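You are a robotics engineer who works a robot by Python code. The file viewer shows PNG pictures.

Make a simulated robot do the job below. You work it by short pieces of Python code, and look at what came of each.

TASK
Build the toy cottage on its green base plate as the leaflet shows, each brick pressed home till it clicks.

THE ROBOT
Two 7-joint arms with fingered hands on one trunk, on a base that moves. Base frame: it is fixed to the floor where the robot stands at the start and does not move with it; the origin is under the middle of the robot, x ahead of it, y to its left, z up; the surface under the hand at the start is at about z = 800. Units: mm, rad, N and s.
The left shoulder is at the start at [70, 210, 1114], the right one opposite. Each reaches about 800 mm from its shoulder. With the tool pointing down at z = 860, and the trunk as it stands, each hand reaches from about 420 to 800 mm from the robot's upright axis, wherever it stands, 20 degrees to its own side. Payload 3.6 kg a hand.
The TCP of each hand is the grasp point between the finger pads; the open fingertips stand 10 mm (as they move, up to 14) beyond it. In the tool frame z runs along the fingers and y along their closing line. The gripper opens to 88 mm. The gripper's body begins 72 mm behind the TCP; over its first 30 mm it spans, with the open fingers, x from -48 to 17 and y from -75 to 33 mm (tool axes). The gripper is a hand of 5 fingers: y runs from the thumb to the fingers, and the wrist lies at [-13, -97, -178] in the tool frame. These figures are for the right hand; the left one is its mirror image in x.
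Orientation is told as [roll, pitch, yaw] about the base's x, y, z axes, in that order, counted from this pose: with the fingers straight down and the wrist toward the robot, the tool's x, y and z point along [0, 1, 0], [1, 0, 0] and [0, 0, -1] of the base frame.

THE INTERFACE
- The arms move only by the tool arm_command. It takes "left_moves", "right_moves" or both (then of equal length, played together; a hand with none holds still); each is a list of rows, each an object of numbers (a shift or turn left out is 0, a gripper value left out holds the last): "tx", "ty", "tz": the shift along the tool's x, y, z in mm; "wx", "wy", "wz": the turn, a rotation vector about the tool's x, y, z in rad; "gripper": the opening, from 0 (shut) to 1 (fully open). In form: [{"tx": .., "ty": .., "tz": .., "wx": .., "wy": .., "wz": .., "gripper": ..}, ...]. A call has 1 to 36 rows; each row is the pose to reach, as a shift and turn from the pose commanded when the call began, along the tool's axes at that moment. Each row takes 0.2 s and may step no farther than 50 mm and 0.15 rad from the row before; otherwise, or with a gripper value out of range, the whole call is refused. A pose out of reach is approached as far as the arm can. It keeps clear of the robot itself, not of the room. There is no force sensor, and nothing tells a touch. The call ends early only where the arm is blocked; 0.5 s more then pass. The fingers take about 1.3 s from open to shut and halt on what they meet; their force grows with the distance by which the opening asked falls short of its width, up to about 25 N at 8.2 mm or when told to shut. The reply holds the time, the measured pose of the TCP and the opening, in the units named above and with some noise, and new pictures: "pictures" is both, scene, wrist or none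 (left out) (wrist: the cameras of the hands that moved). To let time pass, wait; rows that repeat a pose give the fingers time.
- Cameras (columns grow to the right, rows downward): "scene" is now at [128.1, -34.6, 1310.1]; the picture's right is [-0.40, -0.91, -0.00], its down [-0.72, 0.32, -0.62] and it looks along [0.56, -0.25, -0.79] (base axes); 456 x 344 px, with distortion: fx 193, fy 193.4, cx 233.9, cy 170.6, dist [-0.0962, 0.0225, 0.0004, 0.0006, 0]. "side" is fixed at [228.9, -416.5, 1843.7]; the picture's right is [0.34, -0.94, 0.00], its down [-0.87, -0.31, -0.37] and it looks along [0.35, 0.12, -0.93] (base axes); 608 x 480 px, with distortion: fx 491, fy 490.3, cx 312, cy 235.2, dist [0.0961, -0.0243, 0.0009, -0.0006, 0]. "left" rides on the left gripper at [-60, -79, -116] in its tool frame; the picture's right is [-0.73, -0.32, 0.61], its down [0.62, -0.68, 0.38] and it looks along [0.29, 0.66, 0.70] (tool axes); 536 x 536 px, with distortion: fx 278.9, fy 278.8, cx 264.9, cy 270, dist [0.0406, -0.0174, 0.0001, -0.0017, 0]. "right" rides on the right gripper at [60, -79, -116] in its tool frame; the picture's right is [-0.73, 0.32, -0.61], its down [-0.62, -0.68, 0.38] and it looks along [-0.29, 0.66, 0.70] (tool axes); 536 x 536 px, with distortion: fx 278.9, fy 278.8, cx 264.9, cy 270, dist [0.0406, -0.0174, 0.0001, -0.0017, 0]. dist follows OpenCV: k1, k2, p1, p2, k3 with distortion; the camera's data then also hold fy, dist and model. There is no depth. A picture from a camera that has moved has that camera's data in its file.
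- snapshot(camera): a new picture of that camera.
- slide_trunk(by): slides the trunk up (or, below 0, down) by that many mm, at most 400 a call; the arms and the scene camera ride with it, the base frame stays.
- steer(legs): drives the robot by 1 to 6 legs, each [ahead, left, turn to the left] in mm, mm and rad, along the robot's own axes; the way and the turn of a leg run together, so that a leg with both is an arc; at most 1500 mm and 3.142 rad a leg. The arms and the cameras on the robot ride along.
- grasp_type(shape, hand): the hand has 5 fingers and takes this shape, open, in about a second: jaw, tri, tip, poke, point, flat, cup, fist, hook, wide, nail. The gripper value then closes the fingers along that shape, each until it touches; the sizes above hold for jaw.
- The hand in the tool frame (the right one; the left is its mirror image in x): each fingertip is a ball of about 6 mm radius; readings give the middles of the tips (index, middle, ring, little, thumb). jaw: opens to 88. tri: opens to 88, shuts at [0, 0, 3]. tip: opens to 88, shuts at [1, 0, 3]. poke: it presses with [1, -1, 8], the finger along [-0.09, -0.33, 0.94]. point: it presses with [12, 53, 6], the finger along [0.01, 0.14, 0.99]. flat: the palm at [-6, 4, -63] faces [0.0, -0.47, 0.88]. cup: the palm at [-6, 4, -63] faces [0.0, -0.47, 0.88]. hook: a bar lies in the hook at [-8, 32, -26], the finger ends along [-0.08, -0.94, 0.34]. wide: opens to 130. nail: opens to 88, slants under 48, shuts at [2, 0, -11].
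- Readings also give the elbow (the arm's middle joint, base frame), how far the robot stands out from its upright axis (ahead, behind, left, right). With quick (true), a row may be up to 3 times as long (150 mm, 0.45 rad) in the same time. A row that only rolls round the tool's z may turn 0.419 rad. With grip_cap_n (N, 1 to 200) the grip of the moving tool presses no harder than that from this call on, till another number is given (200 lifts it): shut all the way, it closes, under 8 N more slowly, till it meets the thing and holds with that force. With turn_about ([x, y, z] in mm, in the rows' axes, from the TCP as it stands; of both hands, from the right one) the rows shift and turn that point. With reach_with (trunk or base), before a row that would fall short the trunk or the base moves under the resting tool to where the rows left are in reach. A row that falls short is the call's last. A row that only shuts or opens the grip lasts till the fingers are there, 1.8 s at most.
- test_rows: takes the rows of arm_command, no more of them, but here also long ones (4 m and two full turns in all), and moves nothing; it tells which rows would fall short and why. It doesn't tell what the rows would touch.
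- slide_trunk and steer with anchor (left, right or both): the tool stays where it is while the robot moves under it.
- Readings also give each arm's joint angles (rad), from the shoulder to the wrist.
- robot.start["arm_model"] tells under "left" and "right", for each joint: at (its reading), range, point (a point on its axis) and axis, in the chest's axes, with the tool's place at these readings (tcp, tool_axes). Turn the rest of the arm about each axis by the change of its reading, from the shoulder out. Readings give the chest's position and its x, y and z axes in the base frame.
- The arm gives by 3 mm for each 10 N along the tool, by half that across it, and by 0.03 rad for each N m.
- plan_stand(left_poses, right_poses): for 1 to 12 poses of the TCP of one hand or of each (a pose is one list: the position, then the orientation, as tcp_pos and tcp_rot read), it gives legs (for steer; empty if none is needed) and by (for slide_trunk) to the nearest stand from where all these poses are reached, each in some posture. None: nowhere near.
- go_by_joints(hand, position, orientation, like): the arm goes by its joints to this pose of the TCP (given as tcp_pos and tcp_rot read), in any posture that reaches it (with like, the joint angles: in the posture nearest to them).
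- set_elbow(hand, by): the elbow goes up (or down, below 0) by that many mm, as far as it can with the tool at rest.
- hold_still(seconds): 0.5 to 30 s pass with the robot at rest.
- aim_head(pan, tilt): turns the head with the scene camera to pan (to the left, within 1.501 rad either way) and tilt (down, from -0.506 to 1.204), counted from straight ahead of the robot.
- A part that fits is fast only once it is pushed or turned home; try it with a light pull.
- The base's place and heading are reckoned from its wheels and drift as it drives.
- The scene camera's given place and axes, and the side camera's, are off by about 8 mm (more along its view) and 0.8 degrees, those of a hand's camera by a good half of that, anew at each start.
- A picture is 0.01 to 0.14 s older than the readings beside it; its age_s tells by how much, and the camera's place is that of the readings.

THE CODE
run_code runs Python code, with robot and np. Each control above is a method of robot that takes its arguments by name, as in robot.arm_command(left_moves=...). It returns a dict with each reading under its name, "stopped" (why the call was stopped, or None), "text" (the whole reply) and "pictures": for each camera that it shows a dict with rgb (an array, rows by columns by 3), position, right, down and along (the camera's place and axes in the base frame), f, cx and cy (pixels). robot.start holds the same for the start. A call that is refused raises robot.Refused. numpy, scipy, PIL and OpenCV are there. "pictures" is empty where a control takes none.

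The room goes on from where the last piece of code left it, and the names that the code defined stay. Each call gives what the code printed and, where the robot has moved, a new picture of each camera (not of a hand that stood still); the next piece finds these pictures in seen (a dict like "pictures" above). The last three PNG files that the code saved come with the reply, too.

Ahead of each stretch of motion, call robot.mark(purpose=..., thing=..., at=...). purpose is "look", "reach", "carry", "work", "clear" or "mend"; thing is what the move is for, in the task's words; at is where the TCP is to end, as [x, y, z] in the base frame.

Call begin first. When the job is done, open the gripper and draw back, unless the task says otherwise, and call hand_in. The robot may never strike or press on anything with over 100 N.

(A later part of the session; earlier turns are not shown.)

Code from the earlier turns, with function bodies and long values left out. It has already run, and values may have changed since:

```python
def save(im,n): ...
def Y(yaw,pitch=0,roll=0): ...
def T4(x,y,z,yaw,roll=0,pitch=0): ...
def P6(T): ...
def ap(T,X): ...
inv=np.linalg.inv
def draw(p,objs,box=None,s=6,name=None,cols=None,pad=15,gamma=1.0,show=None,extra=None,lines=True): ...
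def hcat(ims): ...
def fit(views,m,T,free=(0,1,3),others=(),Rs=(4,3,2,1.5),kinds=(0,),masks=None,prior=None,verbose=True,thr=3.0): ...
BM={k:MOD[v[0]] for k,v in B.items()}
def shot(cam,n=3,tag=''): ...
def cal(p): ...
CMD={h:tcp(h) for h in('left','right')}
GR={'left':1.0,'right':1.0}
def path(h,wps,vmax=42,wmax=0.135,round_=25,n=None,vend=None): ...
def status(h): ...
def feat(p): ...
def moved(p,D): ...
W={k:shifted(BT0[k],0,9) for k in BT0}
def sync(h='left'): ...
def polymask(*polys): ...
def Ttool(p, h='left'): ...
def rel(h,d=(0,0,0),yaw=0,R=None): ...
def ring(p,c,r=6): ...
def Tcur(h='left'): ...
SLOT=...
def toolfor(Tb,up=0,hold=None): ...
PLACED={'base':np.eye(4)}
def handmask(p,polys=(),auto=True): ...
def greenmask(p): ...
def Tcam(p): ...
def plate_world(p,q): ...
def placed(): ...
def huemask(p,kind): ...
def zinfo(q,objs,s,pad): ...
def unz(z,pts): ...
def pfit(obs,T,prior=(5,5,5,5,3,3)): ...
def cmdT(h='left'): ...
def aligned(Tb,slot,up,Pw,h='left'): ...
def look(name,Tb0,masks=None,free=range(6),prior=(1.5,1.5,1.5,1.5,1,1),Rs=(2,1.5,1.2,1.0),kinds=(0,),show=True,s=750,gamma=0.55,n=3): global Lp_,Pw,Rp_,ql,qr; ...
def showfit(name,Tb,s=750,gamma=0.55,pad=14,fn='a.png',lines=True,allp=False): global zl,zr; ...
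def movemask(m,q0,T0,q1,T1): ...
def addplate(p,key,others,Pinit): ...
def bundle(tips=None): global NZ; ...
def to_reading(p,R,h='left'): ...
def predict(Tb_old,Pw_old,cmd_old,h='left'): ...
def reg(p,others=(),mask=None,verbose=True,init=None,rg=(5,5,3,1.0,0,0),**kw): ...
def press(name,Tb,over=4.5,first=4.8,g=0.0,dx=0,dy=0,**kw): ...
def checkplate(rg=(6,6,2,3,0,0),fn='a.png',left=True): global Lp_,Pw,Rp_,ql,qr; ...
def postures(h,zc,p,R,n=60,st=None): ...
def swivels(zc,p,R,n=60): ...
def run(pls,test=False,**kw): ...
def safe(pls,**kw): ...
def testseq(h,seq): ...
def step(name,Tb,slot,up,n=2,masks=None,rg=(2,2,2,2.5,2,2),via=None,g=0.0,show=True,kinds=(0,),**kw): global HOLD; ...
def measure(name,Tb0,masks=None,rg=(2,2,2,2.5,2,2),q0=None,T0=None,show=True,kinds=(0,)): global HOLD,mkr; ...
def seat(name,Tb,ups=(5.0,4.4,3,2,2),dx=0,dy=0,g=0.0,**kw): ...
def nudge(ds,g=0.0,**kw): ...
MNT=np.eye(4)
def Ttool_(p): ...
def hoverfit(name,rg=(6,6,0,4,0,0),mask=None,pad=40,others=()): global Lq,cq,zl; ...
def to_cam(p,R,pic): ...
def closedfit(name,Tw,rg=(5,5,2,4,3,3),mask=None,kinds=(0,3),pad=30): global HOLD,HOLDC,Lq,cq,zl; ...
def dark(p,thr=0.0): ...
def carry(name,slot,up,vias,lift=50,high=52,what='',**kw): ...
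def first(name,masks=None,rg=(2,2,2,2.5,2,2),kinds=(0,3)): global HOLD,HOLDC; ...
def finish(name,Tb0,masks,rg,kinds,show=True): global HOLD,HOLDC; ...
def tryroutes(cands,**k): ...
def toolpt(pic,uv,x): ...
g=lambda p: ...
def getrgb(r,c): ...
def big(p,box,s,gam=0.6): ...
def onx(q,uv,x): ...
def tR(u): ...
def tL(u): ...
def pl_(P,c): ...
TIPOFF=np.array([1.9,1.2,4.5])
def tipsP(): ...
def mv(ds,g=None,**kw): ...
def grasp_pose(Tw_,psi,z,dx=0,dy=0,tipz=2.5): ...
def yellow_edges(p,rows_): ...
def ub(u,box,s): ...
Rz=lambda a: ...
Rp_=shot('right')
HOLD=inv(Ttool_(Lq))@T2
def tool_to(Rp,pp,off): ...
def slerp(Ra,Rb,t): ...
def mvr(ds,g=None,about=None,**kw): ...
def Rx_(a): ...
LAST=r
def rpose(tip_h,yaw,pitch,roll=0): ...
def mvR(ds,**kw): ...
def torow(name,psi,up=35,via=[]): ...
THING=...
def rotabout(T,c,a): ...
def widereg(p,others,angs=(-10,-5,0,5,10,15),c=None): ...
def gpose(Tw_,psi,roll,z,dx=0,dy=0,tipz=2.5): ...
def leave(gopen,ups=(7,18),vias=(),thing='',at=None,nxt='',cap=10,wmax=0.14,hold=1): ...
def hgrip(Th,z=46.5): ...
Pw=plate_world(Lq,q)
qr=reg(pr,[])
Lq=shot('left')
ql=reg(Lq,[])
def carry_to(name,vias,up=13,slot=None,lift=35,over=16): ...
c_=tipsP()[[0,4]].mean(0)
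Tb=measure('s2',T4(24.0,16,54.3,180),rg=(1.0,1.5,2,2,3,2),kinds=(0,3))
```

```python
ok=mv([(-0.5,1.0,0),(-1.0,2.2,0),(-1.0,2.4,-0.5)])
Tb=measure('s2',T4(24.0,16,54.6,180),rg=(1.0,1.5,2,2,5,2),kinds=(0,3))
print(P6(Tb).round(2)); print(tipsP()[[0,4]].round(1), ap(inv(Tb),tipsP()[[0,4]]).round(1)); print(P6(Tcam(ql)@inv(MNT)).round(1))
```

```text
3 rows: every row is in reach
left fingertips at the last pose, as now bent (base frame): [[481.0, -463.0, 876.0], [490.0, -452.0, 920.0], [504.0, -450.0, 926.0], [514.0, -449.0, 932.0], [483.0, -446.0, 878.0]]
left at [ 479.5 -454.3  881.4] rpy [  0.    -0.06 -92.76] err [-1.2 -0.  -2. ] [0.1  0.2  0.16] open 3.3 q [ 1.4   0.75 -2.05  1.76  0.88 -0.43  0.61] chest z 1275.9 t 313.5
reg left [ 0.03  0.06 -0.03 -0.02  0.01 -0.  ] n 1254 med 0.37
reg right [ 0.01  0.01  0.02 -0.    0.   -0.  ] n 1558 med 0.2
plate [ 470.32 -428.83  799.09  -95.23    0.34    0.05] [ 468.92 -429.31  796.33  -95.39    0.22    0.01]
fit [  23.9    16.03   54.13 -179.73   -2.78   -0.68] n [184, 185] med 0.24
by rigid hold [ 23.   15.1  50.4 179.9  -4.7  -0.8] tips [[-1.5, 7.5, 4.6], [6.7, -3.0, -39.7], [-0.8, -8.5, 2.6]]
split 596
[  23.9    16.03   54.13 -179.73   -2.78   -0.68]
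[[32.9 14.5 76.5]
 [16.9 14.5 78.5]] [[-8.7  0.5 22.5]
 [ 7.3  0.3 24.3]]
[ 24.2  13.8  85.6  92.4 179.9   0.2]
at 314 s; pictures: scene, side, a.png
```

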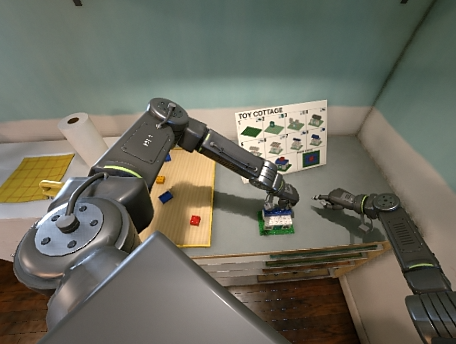

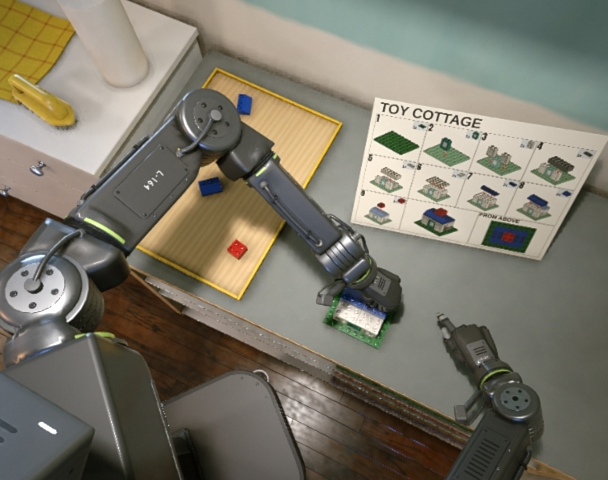

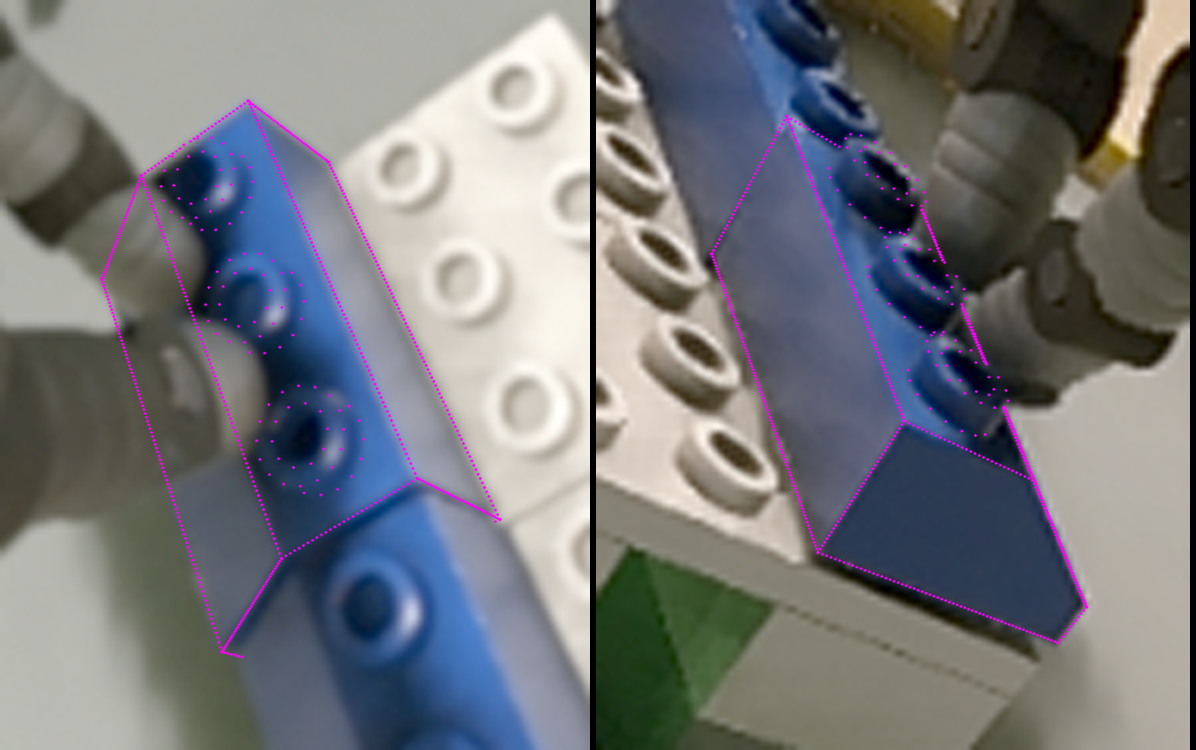

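```python
ok=mv([(0,0.5,-3),(0,1.0,-6.5),(0,1.2,-10),(0,1.2,-12.5),(0,1.2,-12.5)],grip_cap_n=6)
Tb=measure('s2',T4(24.0,16,52,180),rg=(1.0,1.5,2.5,2,5,2),kinds=(0,3))
print(P6(Tb).round(2)); print(tipsP()[[0,4]].round(1), ap(inv(Tb),tipsP()[[0,4]]).round(1)); print(P6(Tcam(ql)@inv(MNT)).round(1))
```

```text
5 rows: every row is in reach
left fingertips at the last pose, as now bent (base frame): [[483.0, -463.0, 863.0], [491.0, -452.0, 907.0], [505.0, -450.0, 914.0], [515.0, -449.0, 920.0], [483.0, -447.0, 864.0]]
left at [ 482.1 -454.   879.3] rpy [ -0.11   0.23 -92.65] err [0.2 0.4 8.4] [0.39 0.3  0.27] open 7.2 q [ 1.4   0.73 -2.06  1.73  0.9  -0.41  0.6 ] chest z 1274.8 t 315.1
reg left [-0.01  0.    0.01  0.   -0.    0.  ] n 1239 med 0.37
reg right [ 0.01  0.    0.01 -0.    0.   -0.  ] n 1557 med 0.21
plate [ 469.68 -429.3   796.43  -95.28    0.21    0.03] [ 470.37 -430.19  797.01  -95.42    0.27    0.01]
fit [ 24.16  16.25  50.94 179.57  -0.21   0.42] n [147, 148] med 0.23
by rigid hold [  22.7   19.    54.7 -179.6   -2.8   -1. ] tips [[-2.1, 3.9, 2.1], [7.5, -3.2, -43.3], [-0.5, -6.8, 2.1]]
split 594
[ 24.16  16.25  50.94 179.57  -0.21   0.42]
[[28.1 14.6 75.2]
 [17.3 15.7 75.2]] [[-4.1  1.5 24.2]
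 [ 6.7  0.5 24.4]]
[  23.    14.6   81.8   92.6 -179.8    0.2]
at 315 s; pictures: scene, left, side, a.png
```

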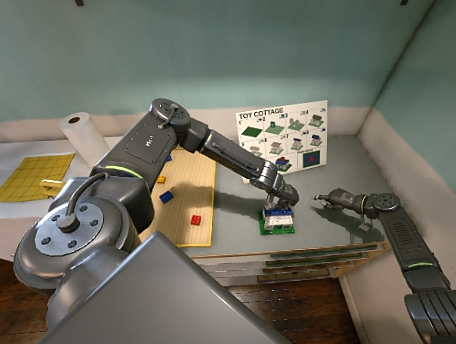

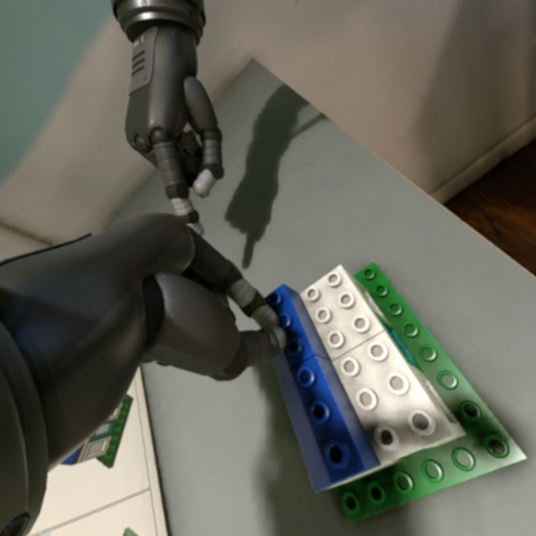

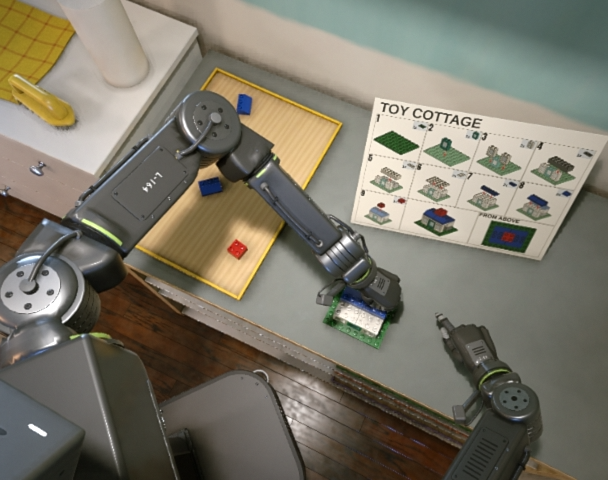

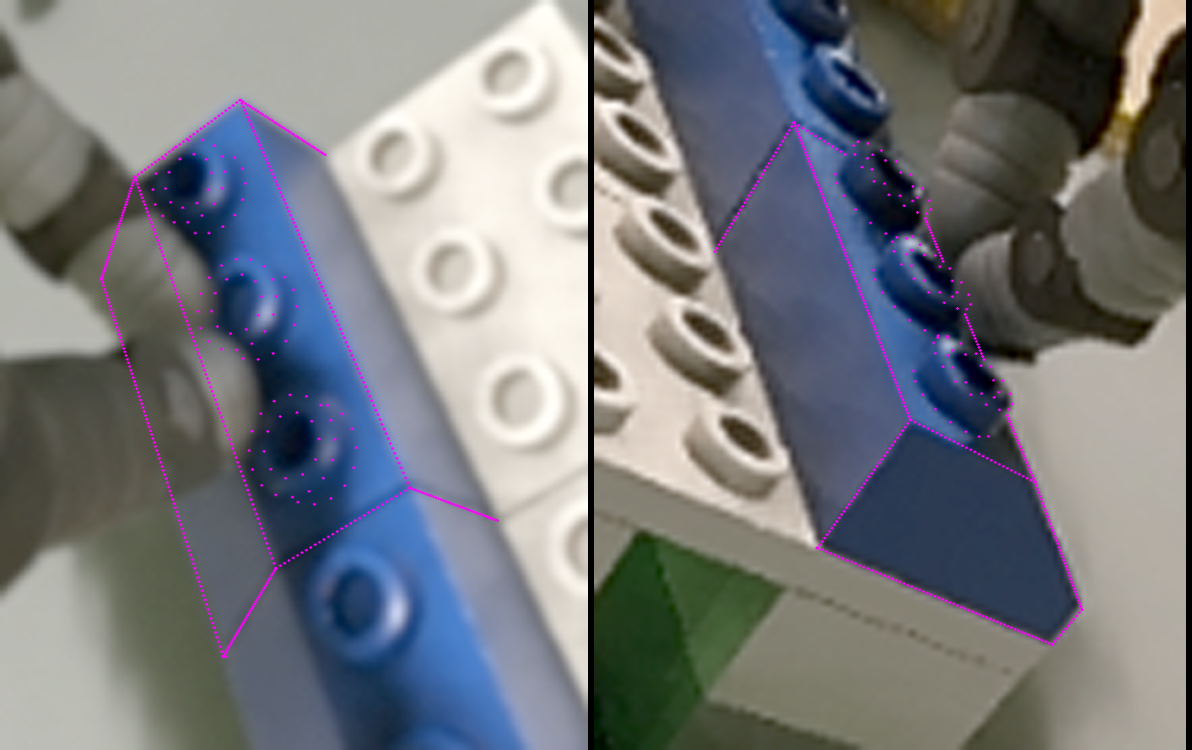

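```python
PLACED['s2']=SLOT['s2'].copy()
robot.mark(purpose='clear',thing=THING['s2'],at=(CMD['left'][0]+[0,0,28]).round(0).tolist())
ok=mv([(0,0,7),(0,0.3,15),(0,1,28)],g=[5/88,9/88,12/88])
def check(names,fn='a.png',s=750):
    global Lp_,Rp_,ql,qr,Pw
    Lp_=shot('left',4); Rp_=shot('right',4); ql=reg(Lp_,[]); qr=reg(Rp_,[]); Pw=plate_world(Lp_,ql)
    x=P6(Pw); xr=P6(plate_world(Rp_,qr)); W['base']=T4((x[0]+xr[0])/2,(x[1]+xr[1])/2,796.3,xr[3]); print(x.round(1),xr.round(1))
    for nm in names:
        oth=[(BM[k],T) for k,T in PLACED.items() if k!=nm]; print(nm,end=' ')
        fit([ql,qr],BM[nm],PLACED[nm].copy(),free=range(6),others=oth,Rs=(1.5,1.2),kinds=(0,3),prior=(1,1,1,1,1,1),verbose=True)
    save(hcat([draw(ql,placed(),s=s,gamma=0.6,lines=False),draw(qr,placed(),s=s,gamma=0.6,lines=False)]),fn)
check(['s4','s2','plN','plF'],s=900)
```

```text
3 rows: every row is in reach
left fingertips at the last pose, as now bent (base frame): [[483.0, -459.0, 893.0], [492.0, -452.0, 939.0], [506.0, -450.0, 945.0], [515.0, -449.0, 950.0], [484.0, -448.0, 893.0]]
left at [ 483.7 -453.8  896. ] rpy [  0.     0.11 -92.65] err [ 0.9  0.7 -2.9] [0.27 0.19 0.27] open 10.0 q [ 1.45  0.76 -2.07  1.78  0.91 -0.44  0.61] chest z 1275.0 t 316.4
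reg left [ 0.03  0.06 -0.05 -0.02  0.01 -0.  ] n 1453 med 0.32
reg right [ 0.03 -0.02  0.03  0.    0.01 -0.  ] n 1744 med 0.21
[ 469.5 -429.6  798.2  -95.3    0.2    0.2] [ 469.3 -430.5  795.8  -95.4    0.2   -0. ]
s4 fit [-24.09  16.42  51.24 180.33  -1.19  -0.29] n [213, 101] med 0.22
s2 fit [ 24.12  16.18  50.99 179.55  -0.1    0.42] n [183, 151] med 0.2
plN fit [-24.16  -0.1   44.82 180.89  -0.07  -0.15] n [215, 135] med 0.42
plF fit [24.09 -0.11 45.26  0.26  0.42  0.82] n [172, 227] med 0.29
at 316 s; pictures: scene, left, side, a.png
```

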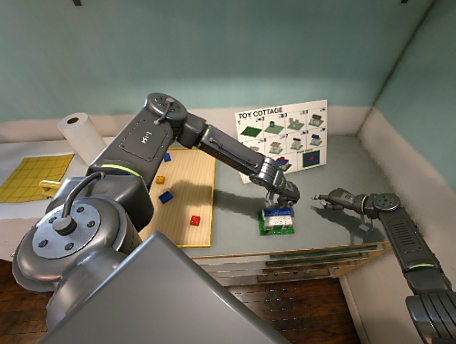

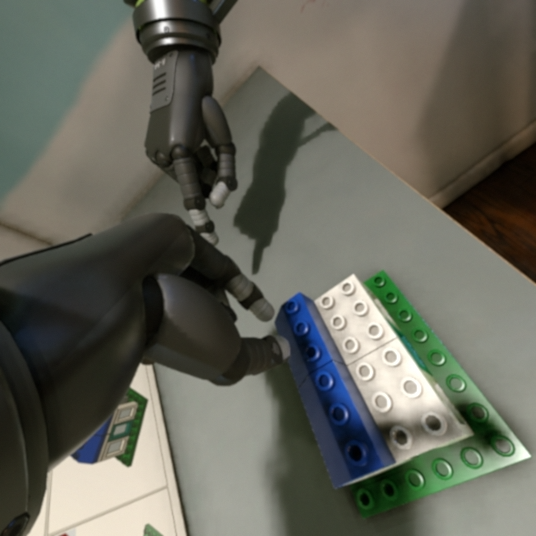

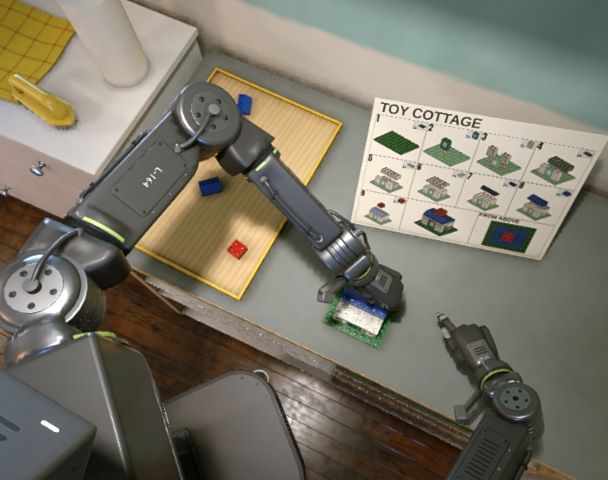

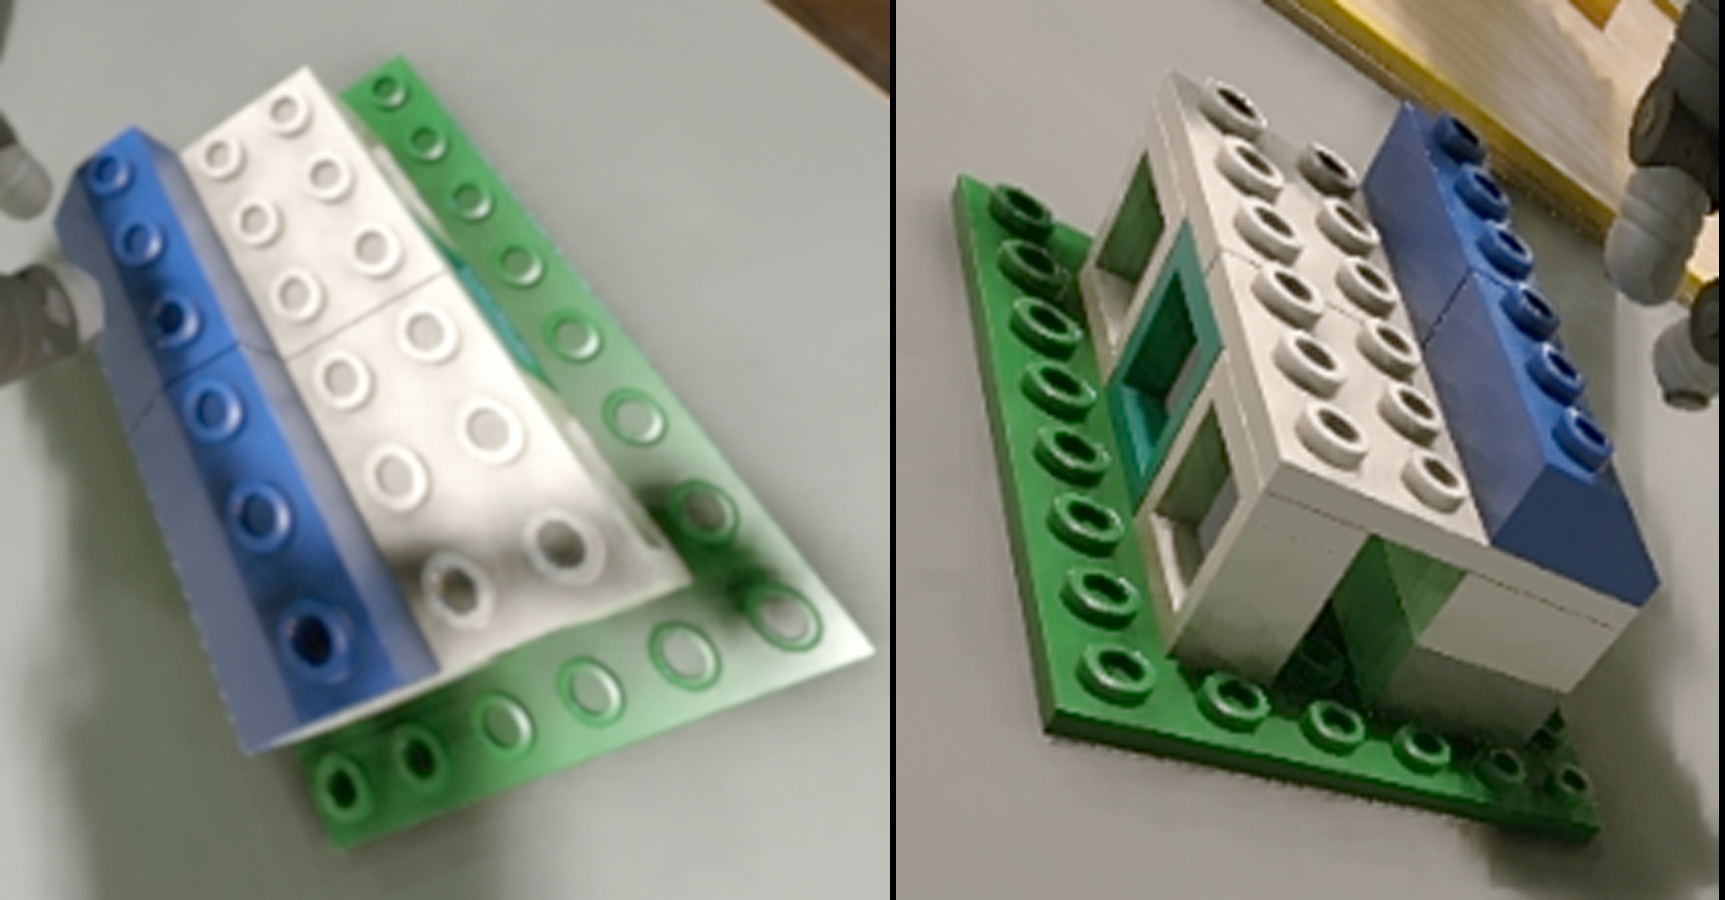

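```python
c_=tipsP()[[0,4]].mean(0); print(c_.round(1))
d=np.array([-24.0,14.6,0])-c_; dz0=76.0-c_[2]
robot.mark(purpose='work',thing=THING['s4'],at=(CMD['left'][0]+Pw[:3,:3]@np.array([d[0],d[1],dz0])).round(0).tolist())
ok=mv([(d[0]*0.35,d[1]*0.4,0),(d[0]*0.85,d[1],-2),(d[0],d[1],dz0+7),(d[0],d[1],dz0+1),(d[0],d[1]+0.4,dz0-4),(d[0],d[1]+0.8,dz0-9),(d[0],d[1]+0.8,dz0-11),(d[0],d[1]+0.8,dz0-11)],g=5/88,grip_cap_n=6)
check(['s4','s2'],s=900); print(tipsP()[[0,4]].round(1))
```

```text
[24.7 17.3 90.1]
8 rows: every row is in reach
left fingertips at the last pose, as now bent (base frame): [[486.0, -418.0, 867.0], [494.0, -403.0, 912.0], [508.0, -401.0, 918.0], [518.0, -401.0, 923.0], [488.0, -393.0, 868.0]]
left at [ 486.3 -405.9  879.4] rpy [  0.11  -0.17 -92.7 ] err [ 0.8 -0.2  5.5] [-0.02  0.09  0.22] open 6.5 q [ 1.39  0.89 -2.07  1.86  0.81 -0.4   0.61] chest z 1275.4 t 318.3
reg left [ 0.03  0.08  0.   -0.02  0.01  0.01] n 1626 med 0.31
reg right [-0.    0.    0.01 -0.    0.   -0.  ] n 1813 med 0.2
[ 469.4 -431.5  796.1  -95.2   -0.1    0.2] [ 469.2 -430.2  796.2  -95.3    0.1   -0.1]
s4 fit [-23.8   16.2   51.32 179.77  -0.66   0.4 ] n [198, 124] med 0.22
s2 fit [ 24.12  16.2   51.13 179.6   -0.23   0.2 ] n [150, 154] med 0.16
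[[-16.3  16.4  76.1]
 [-32.6  16.6  76.6]]
at 318 s; pictures: scene, left, side, a.png
```

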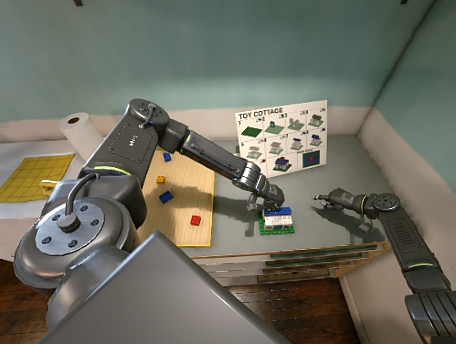

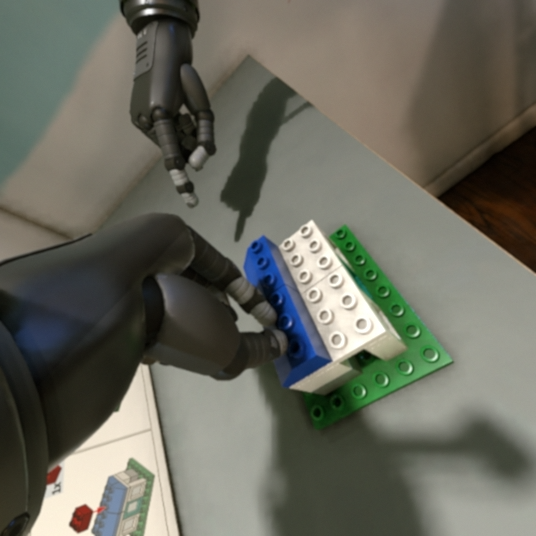

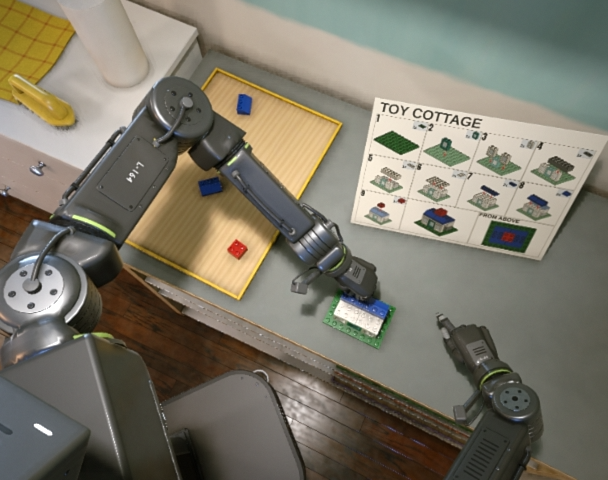

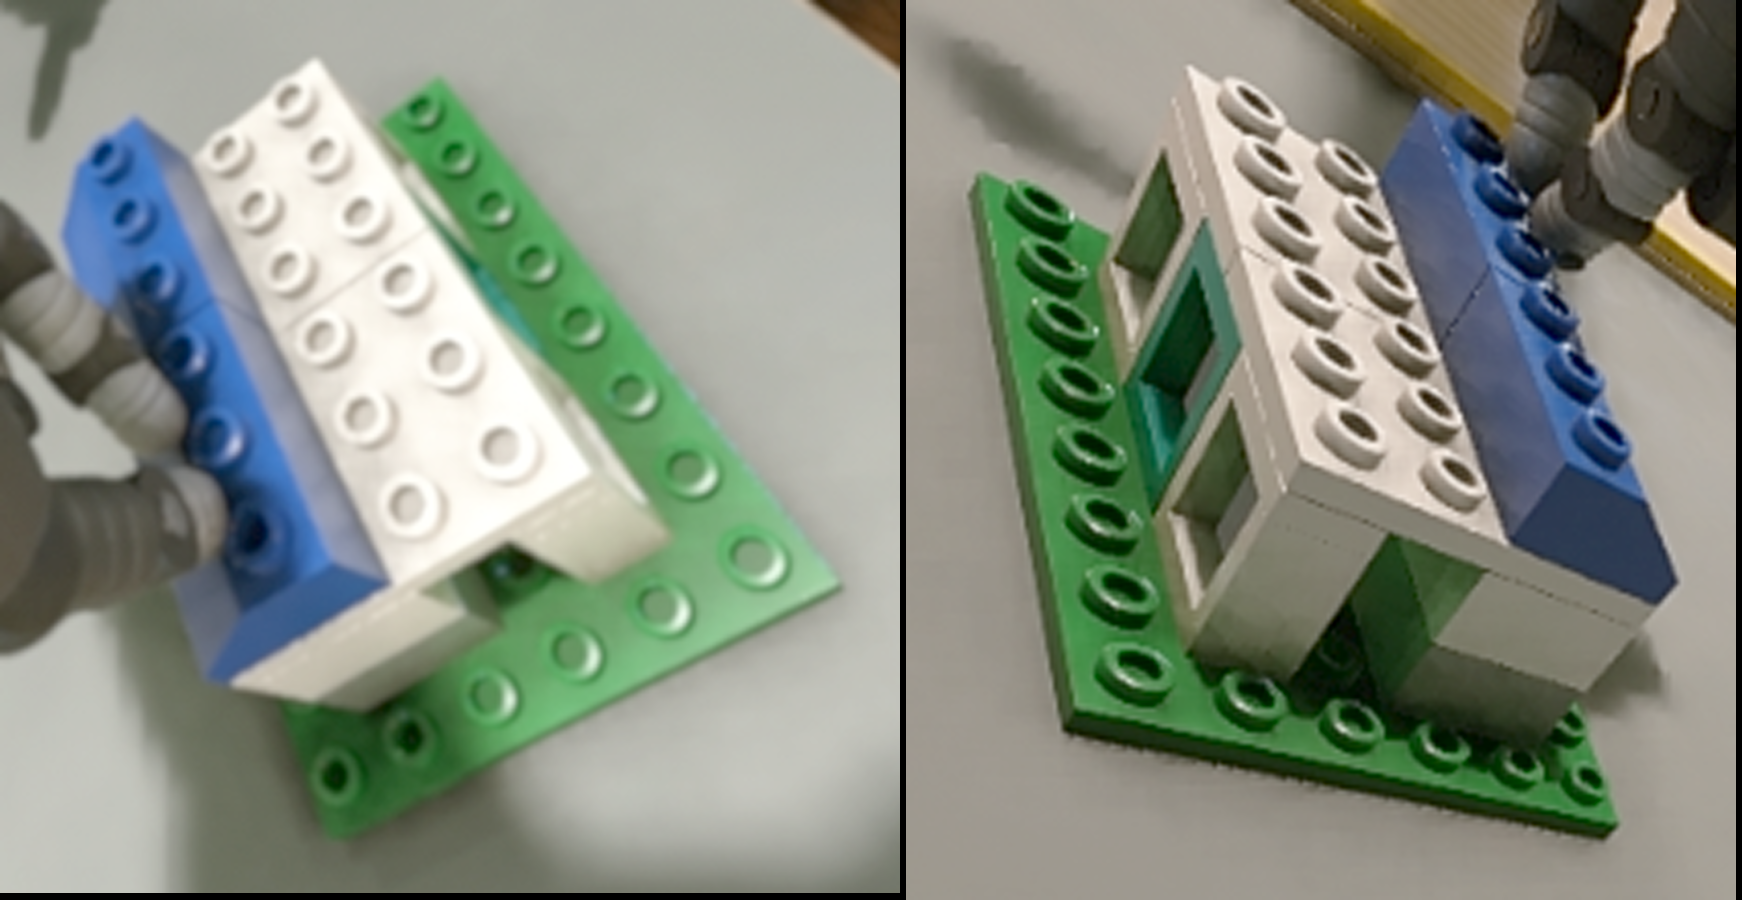

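```python
SLOT['s3']=T4(24,-16,51.2,0); SLOT['s1']=T4(-24,-16,51.2,0)
THING['s3']='blue slope (front, right)'; THING['s1']='blue slope (front, left)'
p,R=gpose(W['s3'],-53.5,0,14,0,2.5)
robot.mark(purpose='reach',thing=THING['s3'],at=p.round(0).tolist())
p0,R0_=CMD['left']
pl0=[(p0+[0,0,7],R0_,5/88),(p0+[0,0,16],R0_,9/88)]
sv=CMD['left']; gv=GR['left']; CMD['left']=pl0[-1][:2]; GR['left']=9/88
pl=path('left',[(p0+[0,0,42],R0_,0.2),([535,-290,915],Y(-80),0.5),([610,-70,885],Y(-58),60/88),(p+[0,0,31],R,60/88)],wmax=0.14,round_=20)
CMD['left']=sv; GR['left']=gv
ok=safe({'left':pl0+pl},grip_cap_n=9)
T=hoverfit('s3',rg=(8,8,0,5,0,0),pad=50)
```

```text
15 rows: every row is in reach
left fingertips at the last pose, as now bent (base frame): [[636.0, -13.0, 850.0], [636.0, 1.0, 893.0], [645.0, 11.0, 900.0], [653.0, 18.0, 905.0], [627.0, 1.0, 851.0]]
left at [632.1  -5.1 852.7] rpy [  0.17   0.23 -53.29] err [ 0.9  0.7 -1.9] [ 0.29 -0.    0.21] open 62.2 q [ 1.72  1.9  -2.5   1.68  2.14 -0.23 -0.96] chest z 1274.9 t 322.6
fit [632.81  -8.92 802.6  -53.16   0.     0.  ] n [219] med 0.16
expected [631.5  -7.2 802.6 -53.5   0.    0. ]
at 323 s; pictures: scene, left, side, a.png
```

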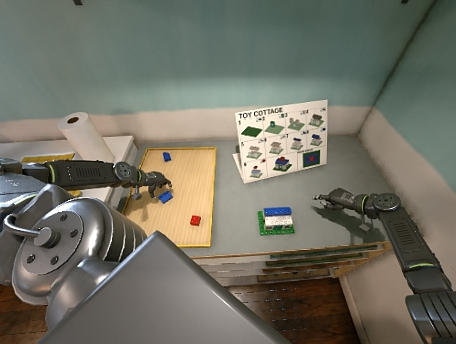

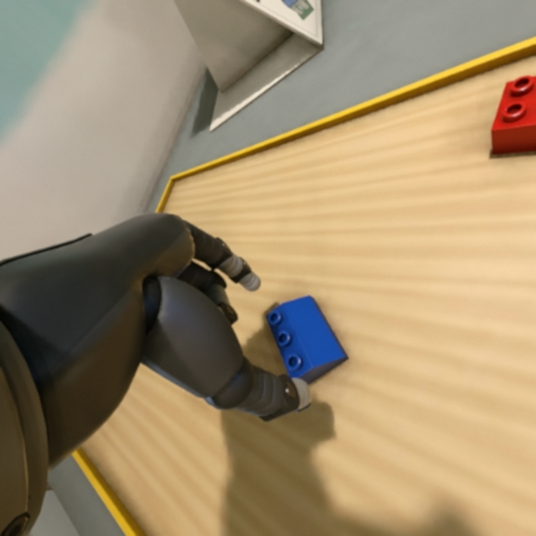

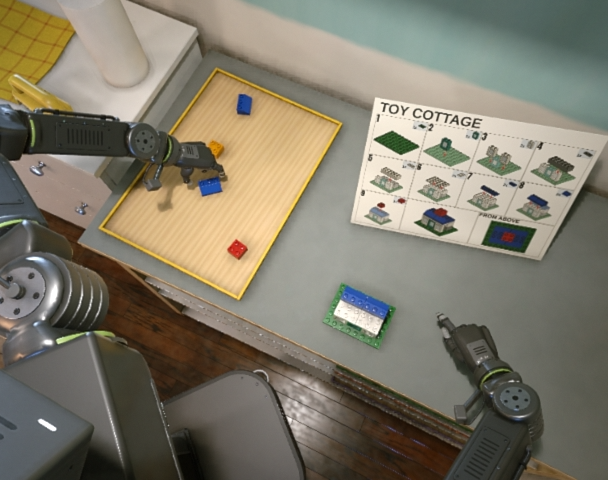

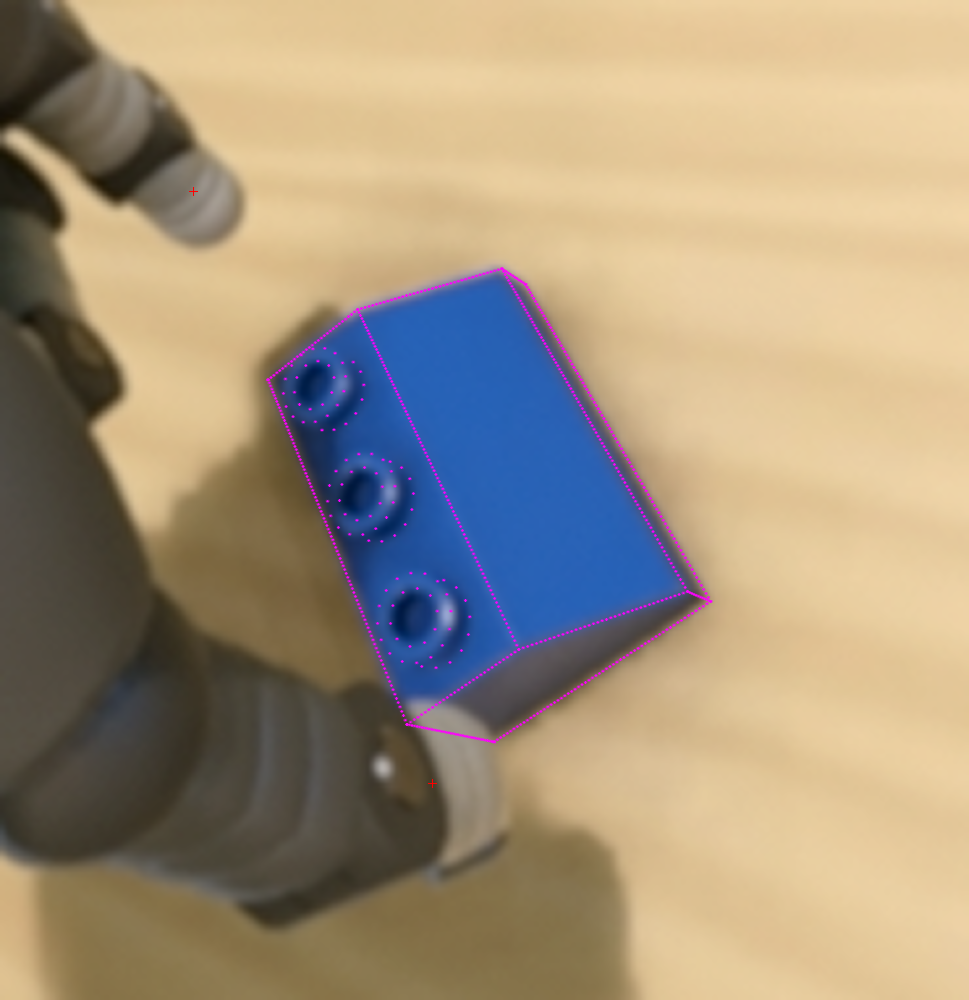

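```python
print(LAST['left_elbow'])
W['s3']=T
p,R=gpose(T,P6(T)[3],0,13.5,0,2.2,tipz=2.5)
pc,Rc_=to_cam(p,R,Lq)
pl=path('left',[(pc+[0,0,16],Rc_,59/88),(pc,Rc_,59/88)],n=4,round_=5)
ok=LAST['left_elbow'][2]>1000 and safe({'left':pl+[(pc,Rc_,59/88),(pc,Rc_,0.0)]},grip_cap_n=9)
if ok:
    T2=closedfit('s3',T,rg=(4,4,0.5,4,3,2),pad=45)
    print('true tips',ap(inv(HOLD),np.array(LAST['left_fingertips'])+TIPOFF)[[0,4]].round(1))
```

```text
[403.7, 180.4, 1238.3]
6 rows: left hand would fall short: row 2, 3, 4, 5, 6 (row 2: joint 3 at its end (1 is at the shoulder); short by 6.0 mm and 0.0 rad; another posture of the arm reaches the last pose; with reach_with the robot looks for a place from which the rows are in reach)
left fingertips at the last pose, as now bent (base frame): [[654.0, -37.0, 820.0], [636.0, -1.0, 863.0], [645.0, 10.0, 871.0], [653.0, 17.0, 876.0], [610.0, 22.0, 821.0]]
at 323 s; pictures: scene, side
```

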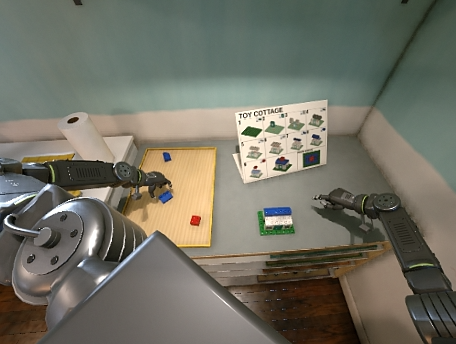

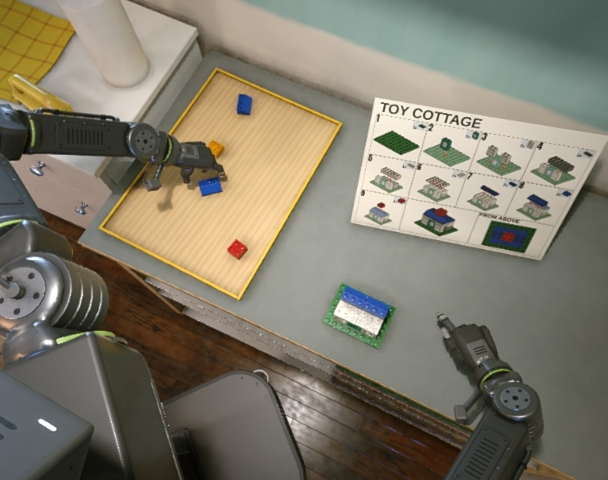

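```python
print(robot.start['arm_model']['left'][2] if isinstance(robot.start['arm_model']['left'],list) else {k:str(v)[:400] for k,v in robot.start['arm_model']['left'].items()})
c=[]
for roll in (-12,-8,-4,4,8,12):
    p,R=gpose(T,P6(T)[3],roll,13.5,0,2.2,tipz=2.5); pc,Rc_=to_cam(p,R,Lq)
    c.append([(pc+[0,0,16],Rc_,59/88),(pc+[0,0,-2],Rc_,59/88)])
tryroutes(c,n=4,round_=5)
```

```text
{'at': '[2.02301, 0.42394, -1.65771, 1.60675, 1.38492, -1.41215, 1.20567]', 'range': '[[-1.15192, 2.96706], [-0.40143, 2.56563], [-2.56563, 2.56563], [0.03491, 2.51327], [-2.86234, 2.86234], [-1.41372, 1.41372], [-3.00197, 3.00197]]', 'point': '[[67.2, 143.7, 0.1], [67.2, 211.6, 0.1], [142.6, 249.5, 36.9], [330.2, 311.5, 125.7], [389.6, 236.6, 145.7], [464.1, 54.0, 163.3], [497.4, 53.9, 119.5]]', 'axis': '[[0.0, -1.0, 0.0012], [-0.4393, 0.0011, 0.8984], [-0.8189, -0.4118, -0.3999], [0.4055, 0.078, -0.9107], [-0.3765, 0.9222, -0.0887], [-0.7437, -0.3579, -0.5646], [-0.605, 0.001, 0.7962]]', 'slides': '[False, False, False, False, False, False, False]', 'tcp': '[561.7, 41.2, -14.1]', 'tool_axes': '[[-0.0002, 1.0, -0.0013], [1.0, 0.0002, 0.004], [0.004, -0.0013, -1.0]]'}
0 4 left hand would fall short: row 3, 4 (row 3: joint 3, 5 at its end (1 is at the shoulder); short by 13.0 mm and 0.07 rad; another posture of the arm reaches the last pose; with reach_with the robot looks for a place from which the
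1 4 left hand would fall short: row 3, 4 (row 3: joint 3, 5 at its end (1 is at the shoulder); short by 13.0 mm and 0.035 rad; another posture of the arm reaches the last pose; with reach_with the robot looks for a place from which th
2 4 left hand would fall short: row 3, 4 (row 3: joint 3, 5 at its end (1 is at the shoulder); short by 13.0 mm and 0.0 rad; another posture of the arm reaches the last pose; with reach_with the robot looks for a place from which the 
3 4 left hand would fall short: row 3, 4 (row 3: joint 3, 5 at its end (1 is at the shoulder); short by 8.0 mm and 0.0 rad; another posture of the arm reaches the last pose; with reach_with the robot looks for a place from which the r
4 4 every row is in reach
5 4 every row is in reach
at 323 s; pictures: scene, side
```

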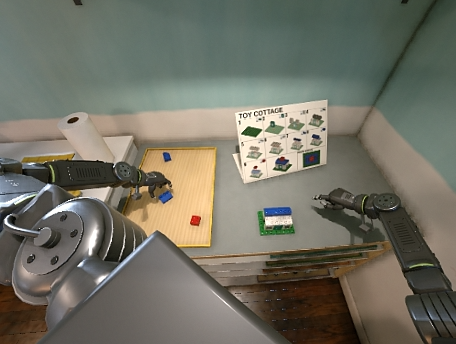

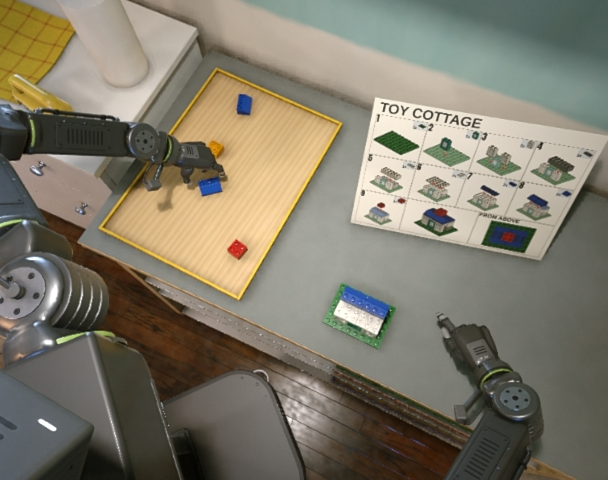

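```python
p,R=gpose(T,P6(T)[3],10,13.5,0,2.2,tipz=2.5); pc,Rc_=to_cam(p,R,Lq)
ph,Rh=gpose(W['base']@SLOT['s3'],P6(W['base'])[3],10,13.5,0,2.2)
tryroutes([[(pc+[0,0,16],Rc_,0.6),(pc,Rc_,0.6),(pc+[0,0,35],Rc_,0.6),([570,-170,895],Y(-62,0,10),0.6),([490,-340,920],Y(-85,0,10),0.6),(ph+[0,0,45],Rh,0.6),(ph+[0,0,-5],Rh,0.6)]],round_=5)
pl=path('left',[(pc+[0,0,14],Rc_,59/88),(pc,Rc_,59/88)],n=4,round_=5)
ok=safe({'left':pl+[(pc,Rc_,59/88)]},grip_cap_n=9)
if ok:
    T1=hoverfit('s3',rg=(4,4,0,3,0,0),pad=40); a=Ttool_(Lq)
    print('true tips',ap(inv(T1)@a,np.array(LAST['left_fingertips'])+TIPOFF)[[0,4]].round(1))
```

```text
0 17 left hand would fall short: row 12, 13, 14, 15, 16, 17 (row 12: joint 1, 2, 5 at its end (1 is at the shoulder); short by 12.0 mm and 0.017 rad; another posture of the arm reaches the last pose; with reach_with the robot looks for
5 rows: every row is in reach
left fingertips at the last pose, as now bent (base frame): [[653.0, -37.0, 820.0], [629.0, -6.0, 863.0], [638.0, 4.0, 874.0], [644.0, 10.0, 880.0], [610.0, 22.0, 821.0]]
left at [630.8  -7.7 823.5] rpy [  9.68  -0.17 -53.17] err [ 0.5  0.9 -1.5] [-0.01  0.1   0.34] open 61.1 q [ 1.27  1.69 -2.35  1.72  2.08  0.2  -0.8 ] chest z 1274.9 t 324.2
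fit [634.02  -8.97 802.6  -53.5    0.     0.  ] n [188] med 0.13
expected [632.8  -8.9 802.6 -53.2   0.    0. ]
true tips [[ 36.1   1.9  13.6]
 [-35.6   0.5  14.6]]
at 324 s; pictures: scene, left, side, a.png
```

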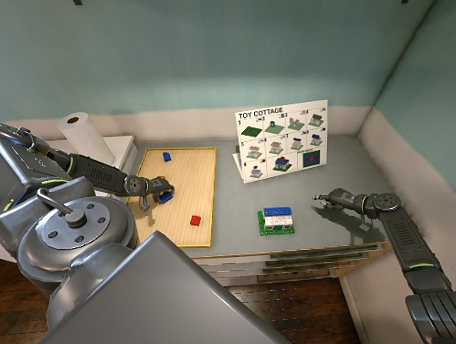

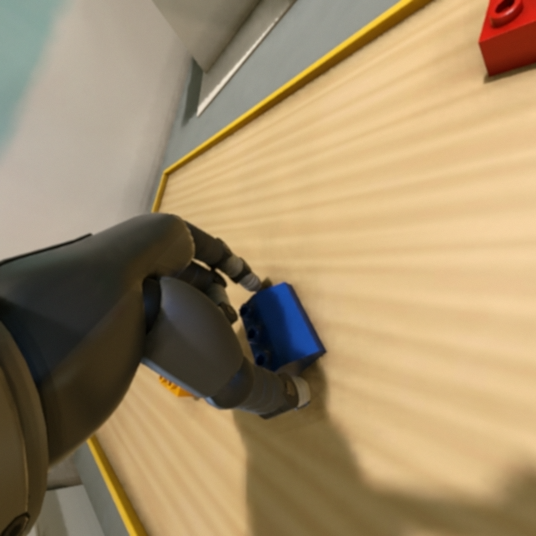

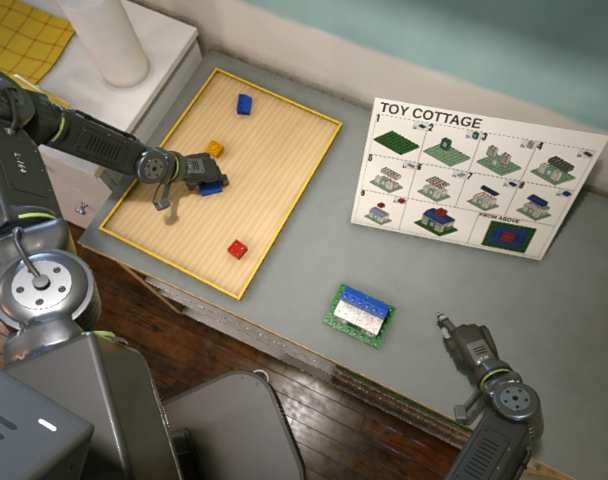

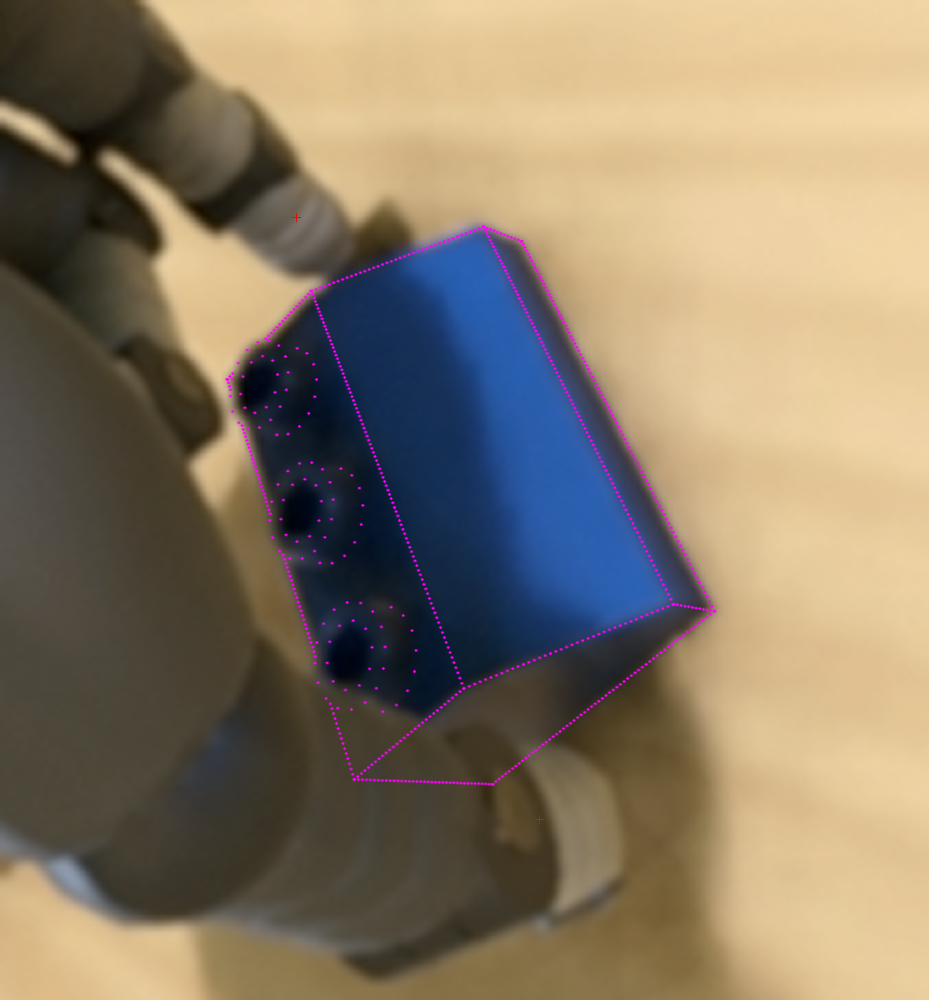

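```python
pc,Rc_=CMD['left']
end=[(ph+[0,0,45],Rh,0.6),(ph+[0,0,-5],Rh,0.6)]
tryroutes([
 [(pc+[0,0,35],Rc_,0.6),([600,-120,895],Y(-45,0,0),0.6),([520,-310,920],Y(-70,0,3),0.6)]+end,
 [(pc+[0,0,35],Rc_,0.6),([610,-110,895],Y(-40,0,5),0.6),([530,-300,920],Y(-60,0,8),0.6)]+end,
 [(pc+[0,0,35],Rc_,0.6),([600,-130,895],Y(-48,0,10),0.6),([520,-320,920],Y(-68,0,10),0.6)]+end,
 [(pc+[0,0,45],Rc_,0.6),([610,-110,915],Y(-55,0,0),0.6),([535,-290,925],Y(-75,0,0),0.6)]+end,
],round_=18,wmax=0.135,vmax=40)
```

```text
0 16 left hand would fall short: row 11, 12, 13, 14, 15, 16 (row 11: joint 2, 5 at its end (1 is at the shoulder); short by 30.0 mm and 0.087 rad; another posture of the arm reaches the last pose; with reach_with the robot looks for a 
1 16 left hand would fall short: row 8, 9, 10, 11, 12, 13, 14, 15, 16 (row 8: joint 2, 5 at its end (1 is at the shoulder); short by 12.0 mm and 0.017 rad; another posture of the arm reaches the last pose; with reach_with the robot loo
2 16 left hand would fall short: row 9, 10, 11, 12, 13, 14, 15, 16 (row 9: joint 2, 5 at its end (1 is at the shoulder); short by 31.0 mm and 0.052 rad; another posture of the arm reaches the last pose; with reach_with the robot looks 
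3 16 left hand would fall short: row 12, 13, 14, 15, 16 (row 12: joint 1, 2, 5 at its end (1 is at the shoulder); short by 28.0 mm and 0.052 rad; another posture of the arm reaches the last pose; with reach_with the robot looks for a p
at 324 s; pictures: scene, side
```

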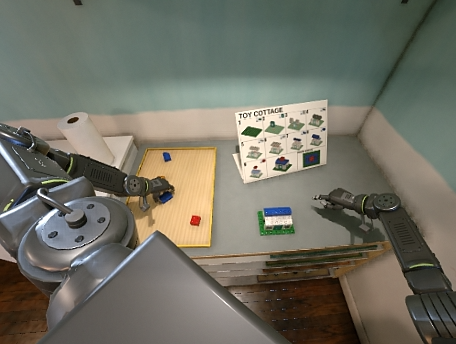

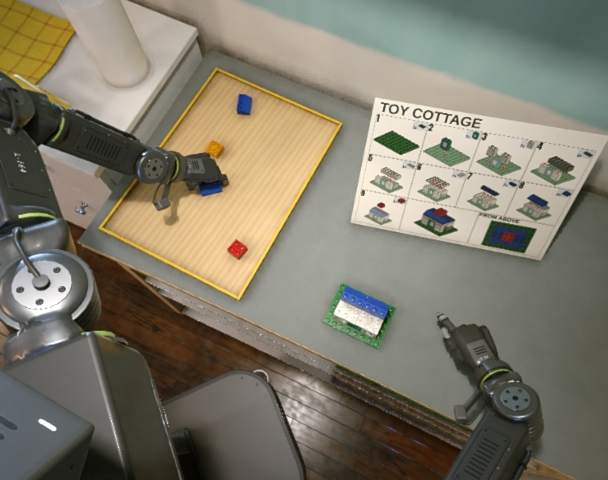

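```python
tryroutes([
 [(pc+[0,0,32],Y(-53.3,0,0),0.6),([610,-70,885],Y(-58),0.6),([535,-290,915],Y(-80),0.6)]+end,
 [(pc+[0,0,20],Y(-53.3,0,5),0.6),(pc+[0,0,50],Y(-53.3,0,-4),0.6),([610,-70,895],Y(-58,0,-4),0.6),([535,-290,920],Y(-80),0.6)]+end,
 [(pc+[0,0,35],Rc_,0.6),([600,-100,895],Y(-85,0,10),0.6),([520,-300,920],Y(-100,0,10),0.6)]+end,
 [(pc+[0,0,35],Rc_,0.6),([625,-30,915],Y(-53,-10,0),0.6),([535,-290,920],Y(-80,-5,0),0.6)]+end,
 [(pc+[0,0,35],Rc_,0.6),([625,-30,915],Y(-53,10,0),0.6),([535,-290,920],Y(-80,5,0),0.6)]+end,
 [(pc+[0,0,35],Rc_,0.6),([625,-30,905],Y(-35,0,5),0.6),([535,-290,920],Y(-70,0,5),0.6)]+end,
],round_=12,wmax=0.135,vmax=40)
```

```text
0 16 every row is in reach
1 17 every row is in reach
2 18 every row is in reach
3 17 every row is in reach
4 17 every row is in reach
5 18 left hand would fall short: row 13, 14, 15, 16, 17, 18 (row 13: joint 2, 5 at its end (1 is at the shoulder); short by 31.0 mm and 0.07 rad; another posture of the arm reaches the last pose; with reach_with the robot looks for a p
at 324 s; pictures: scene, side
```

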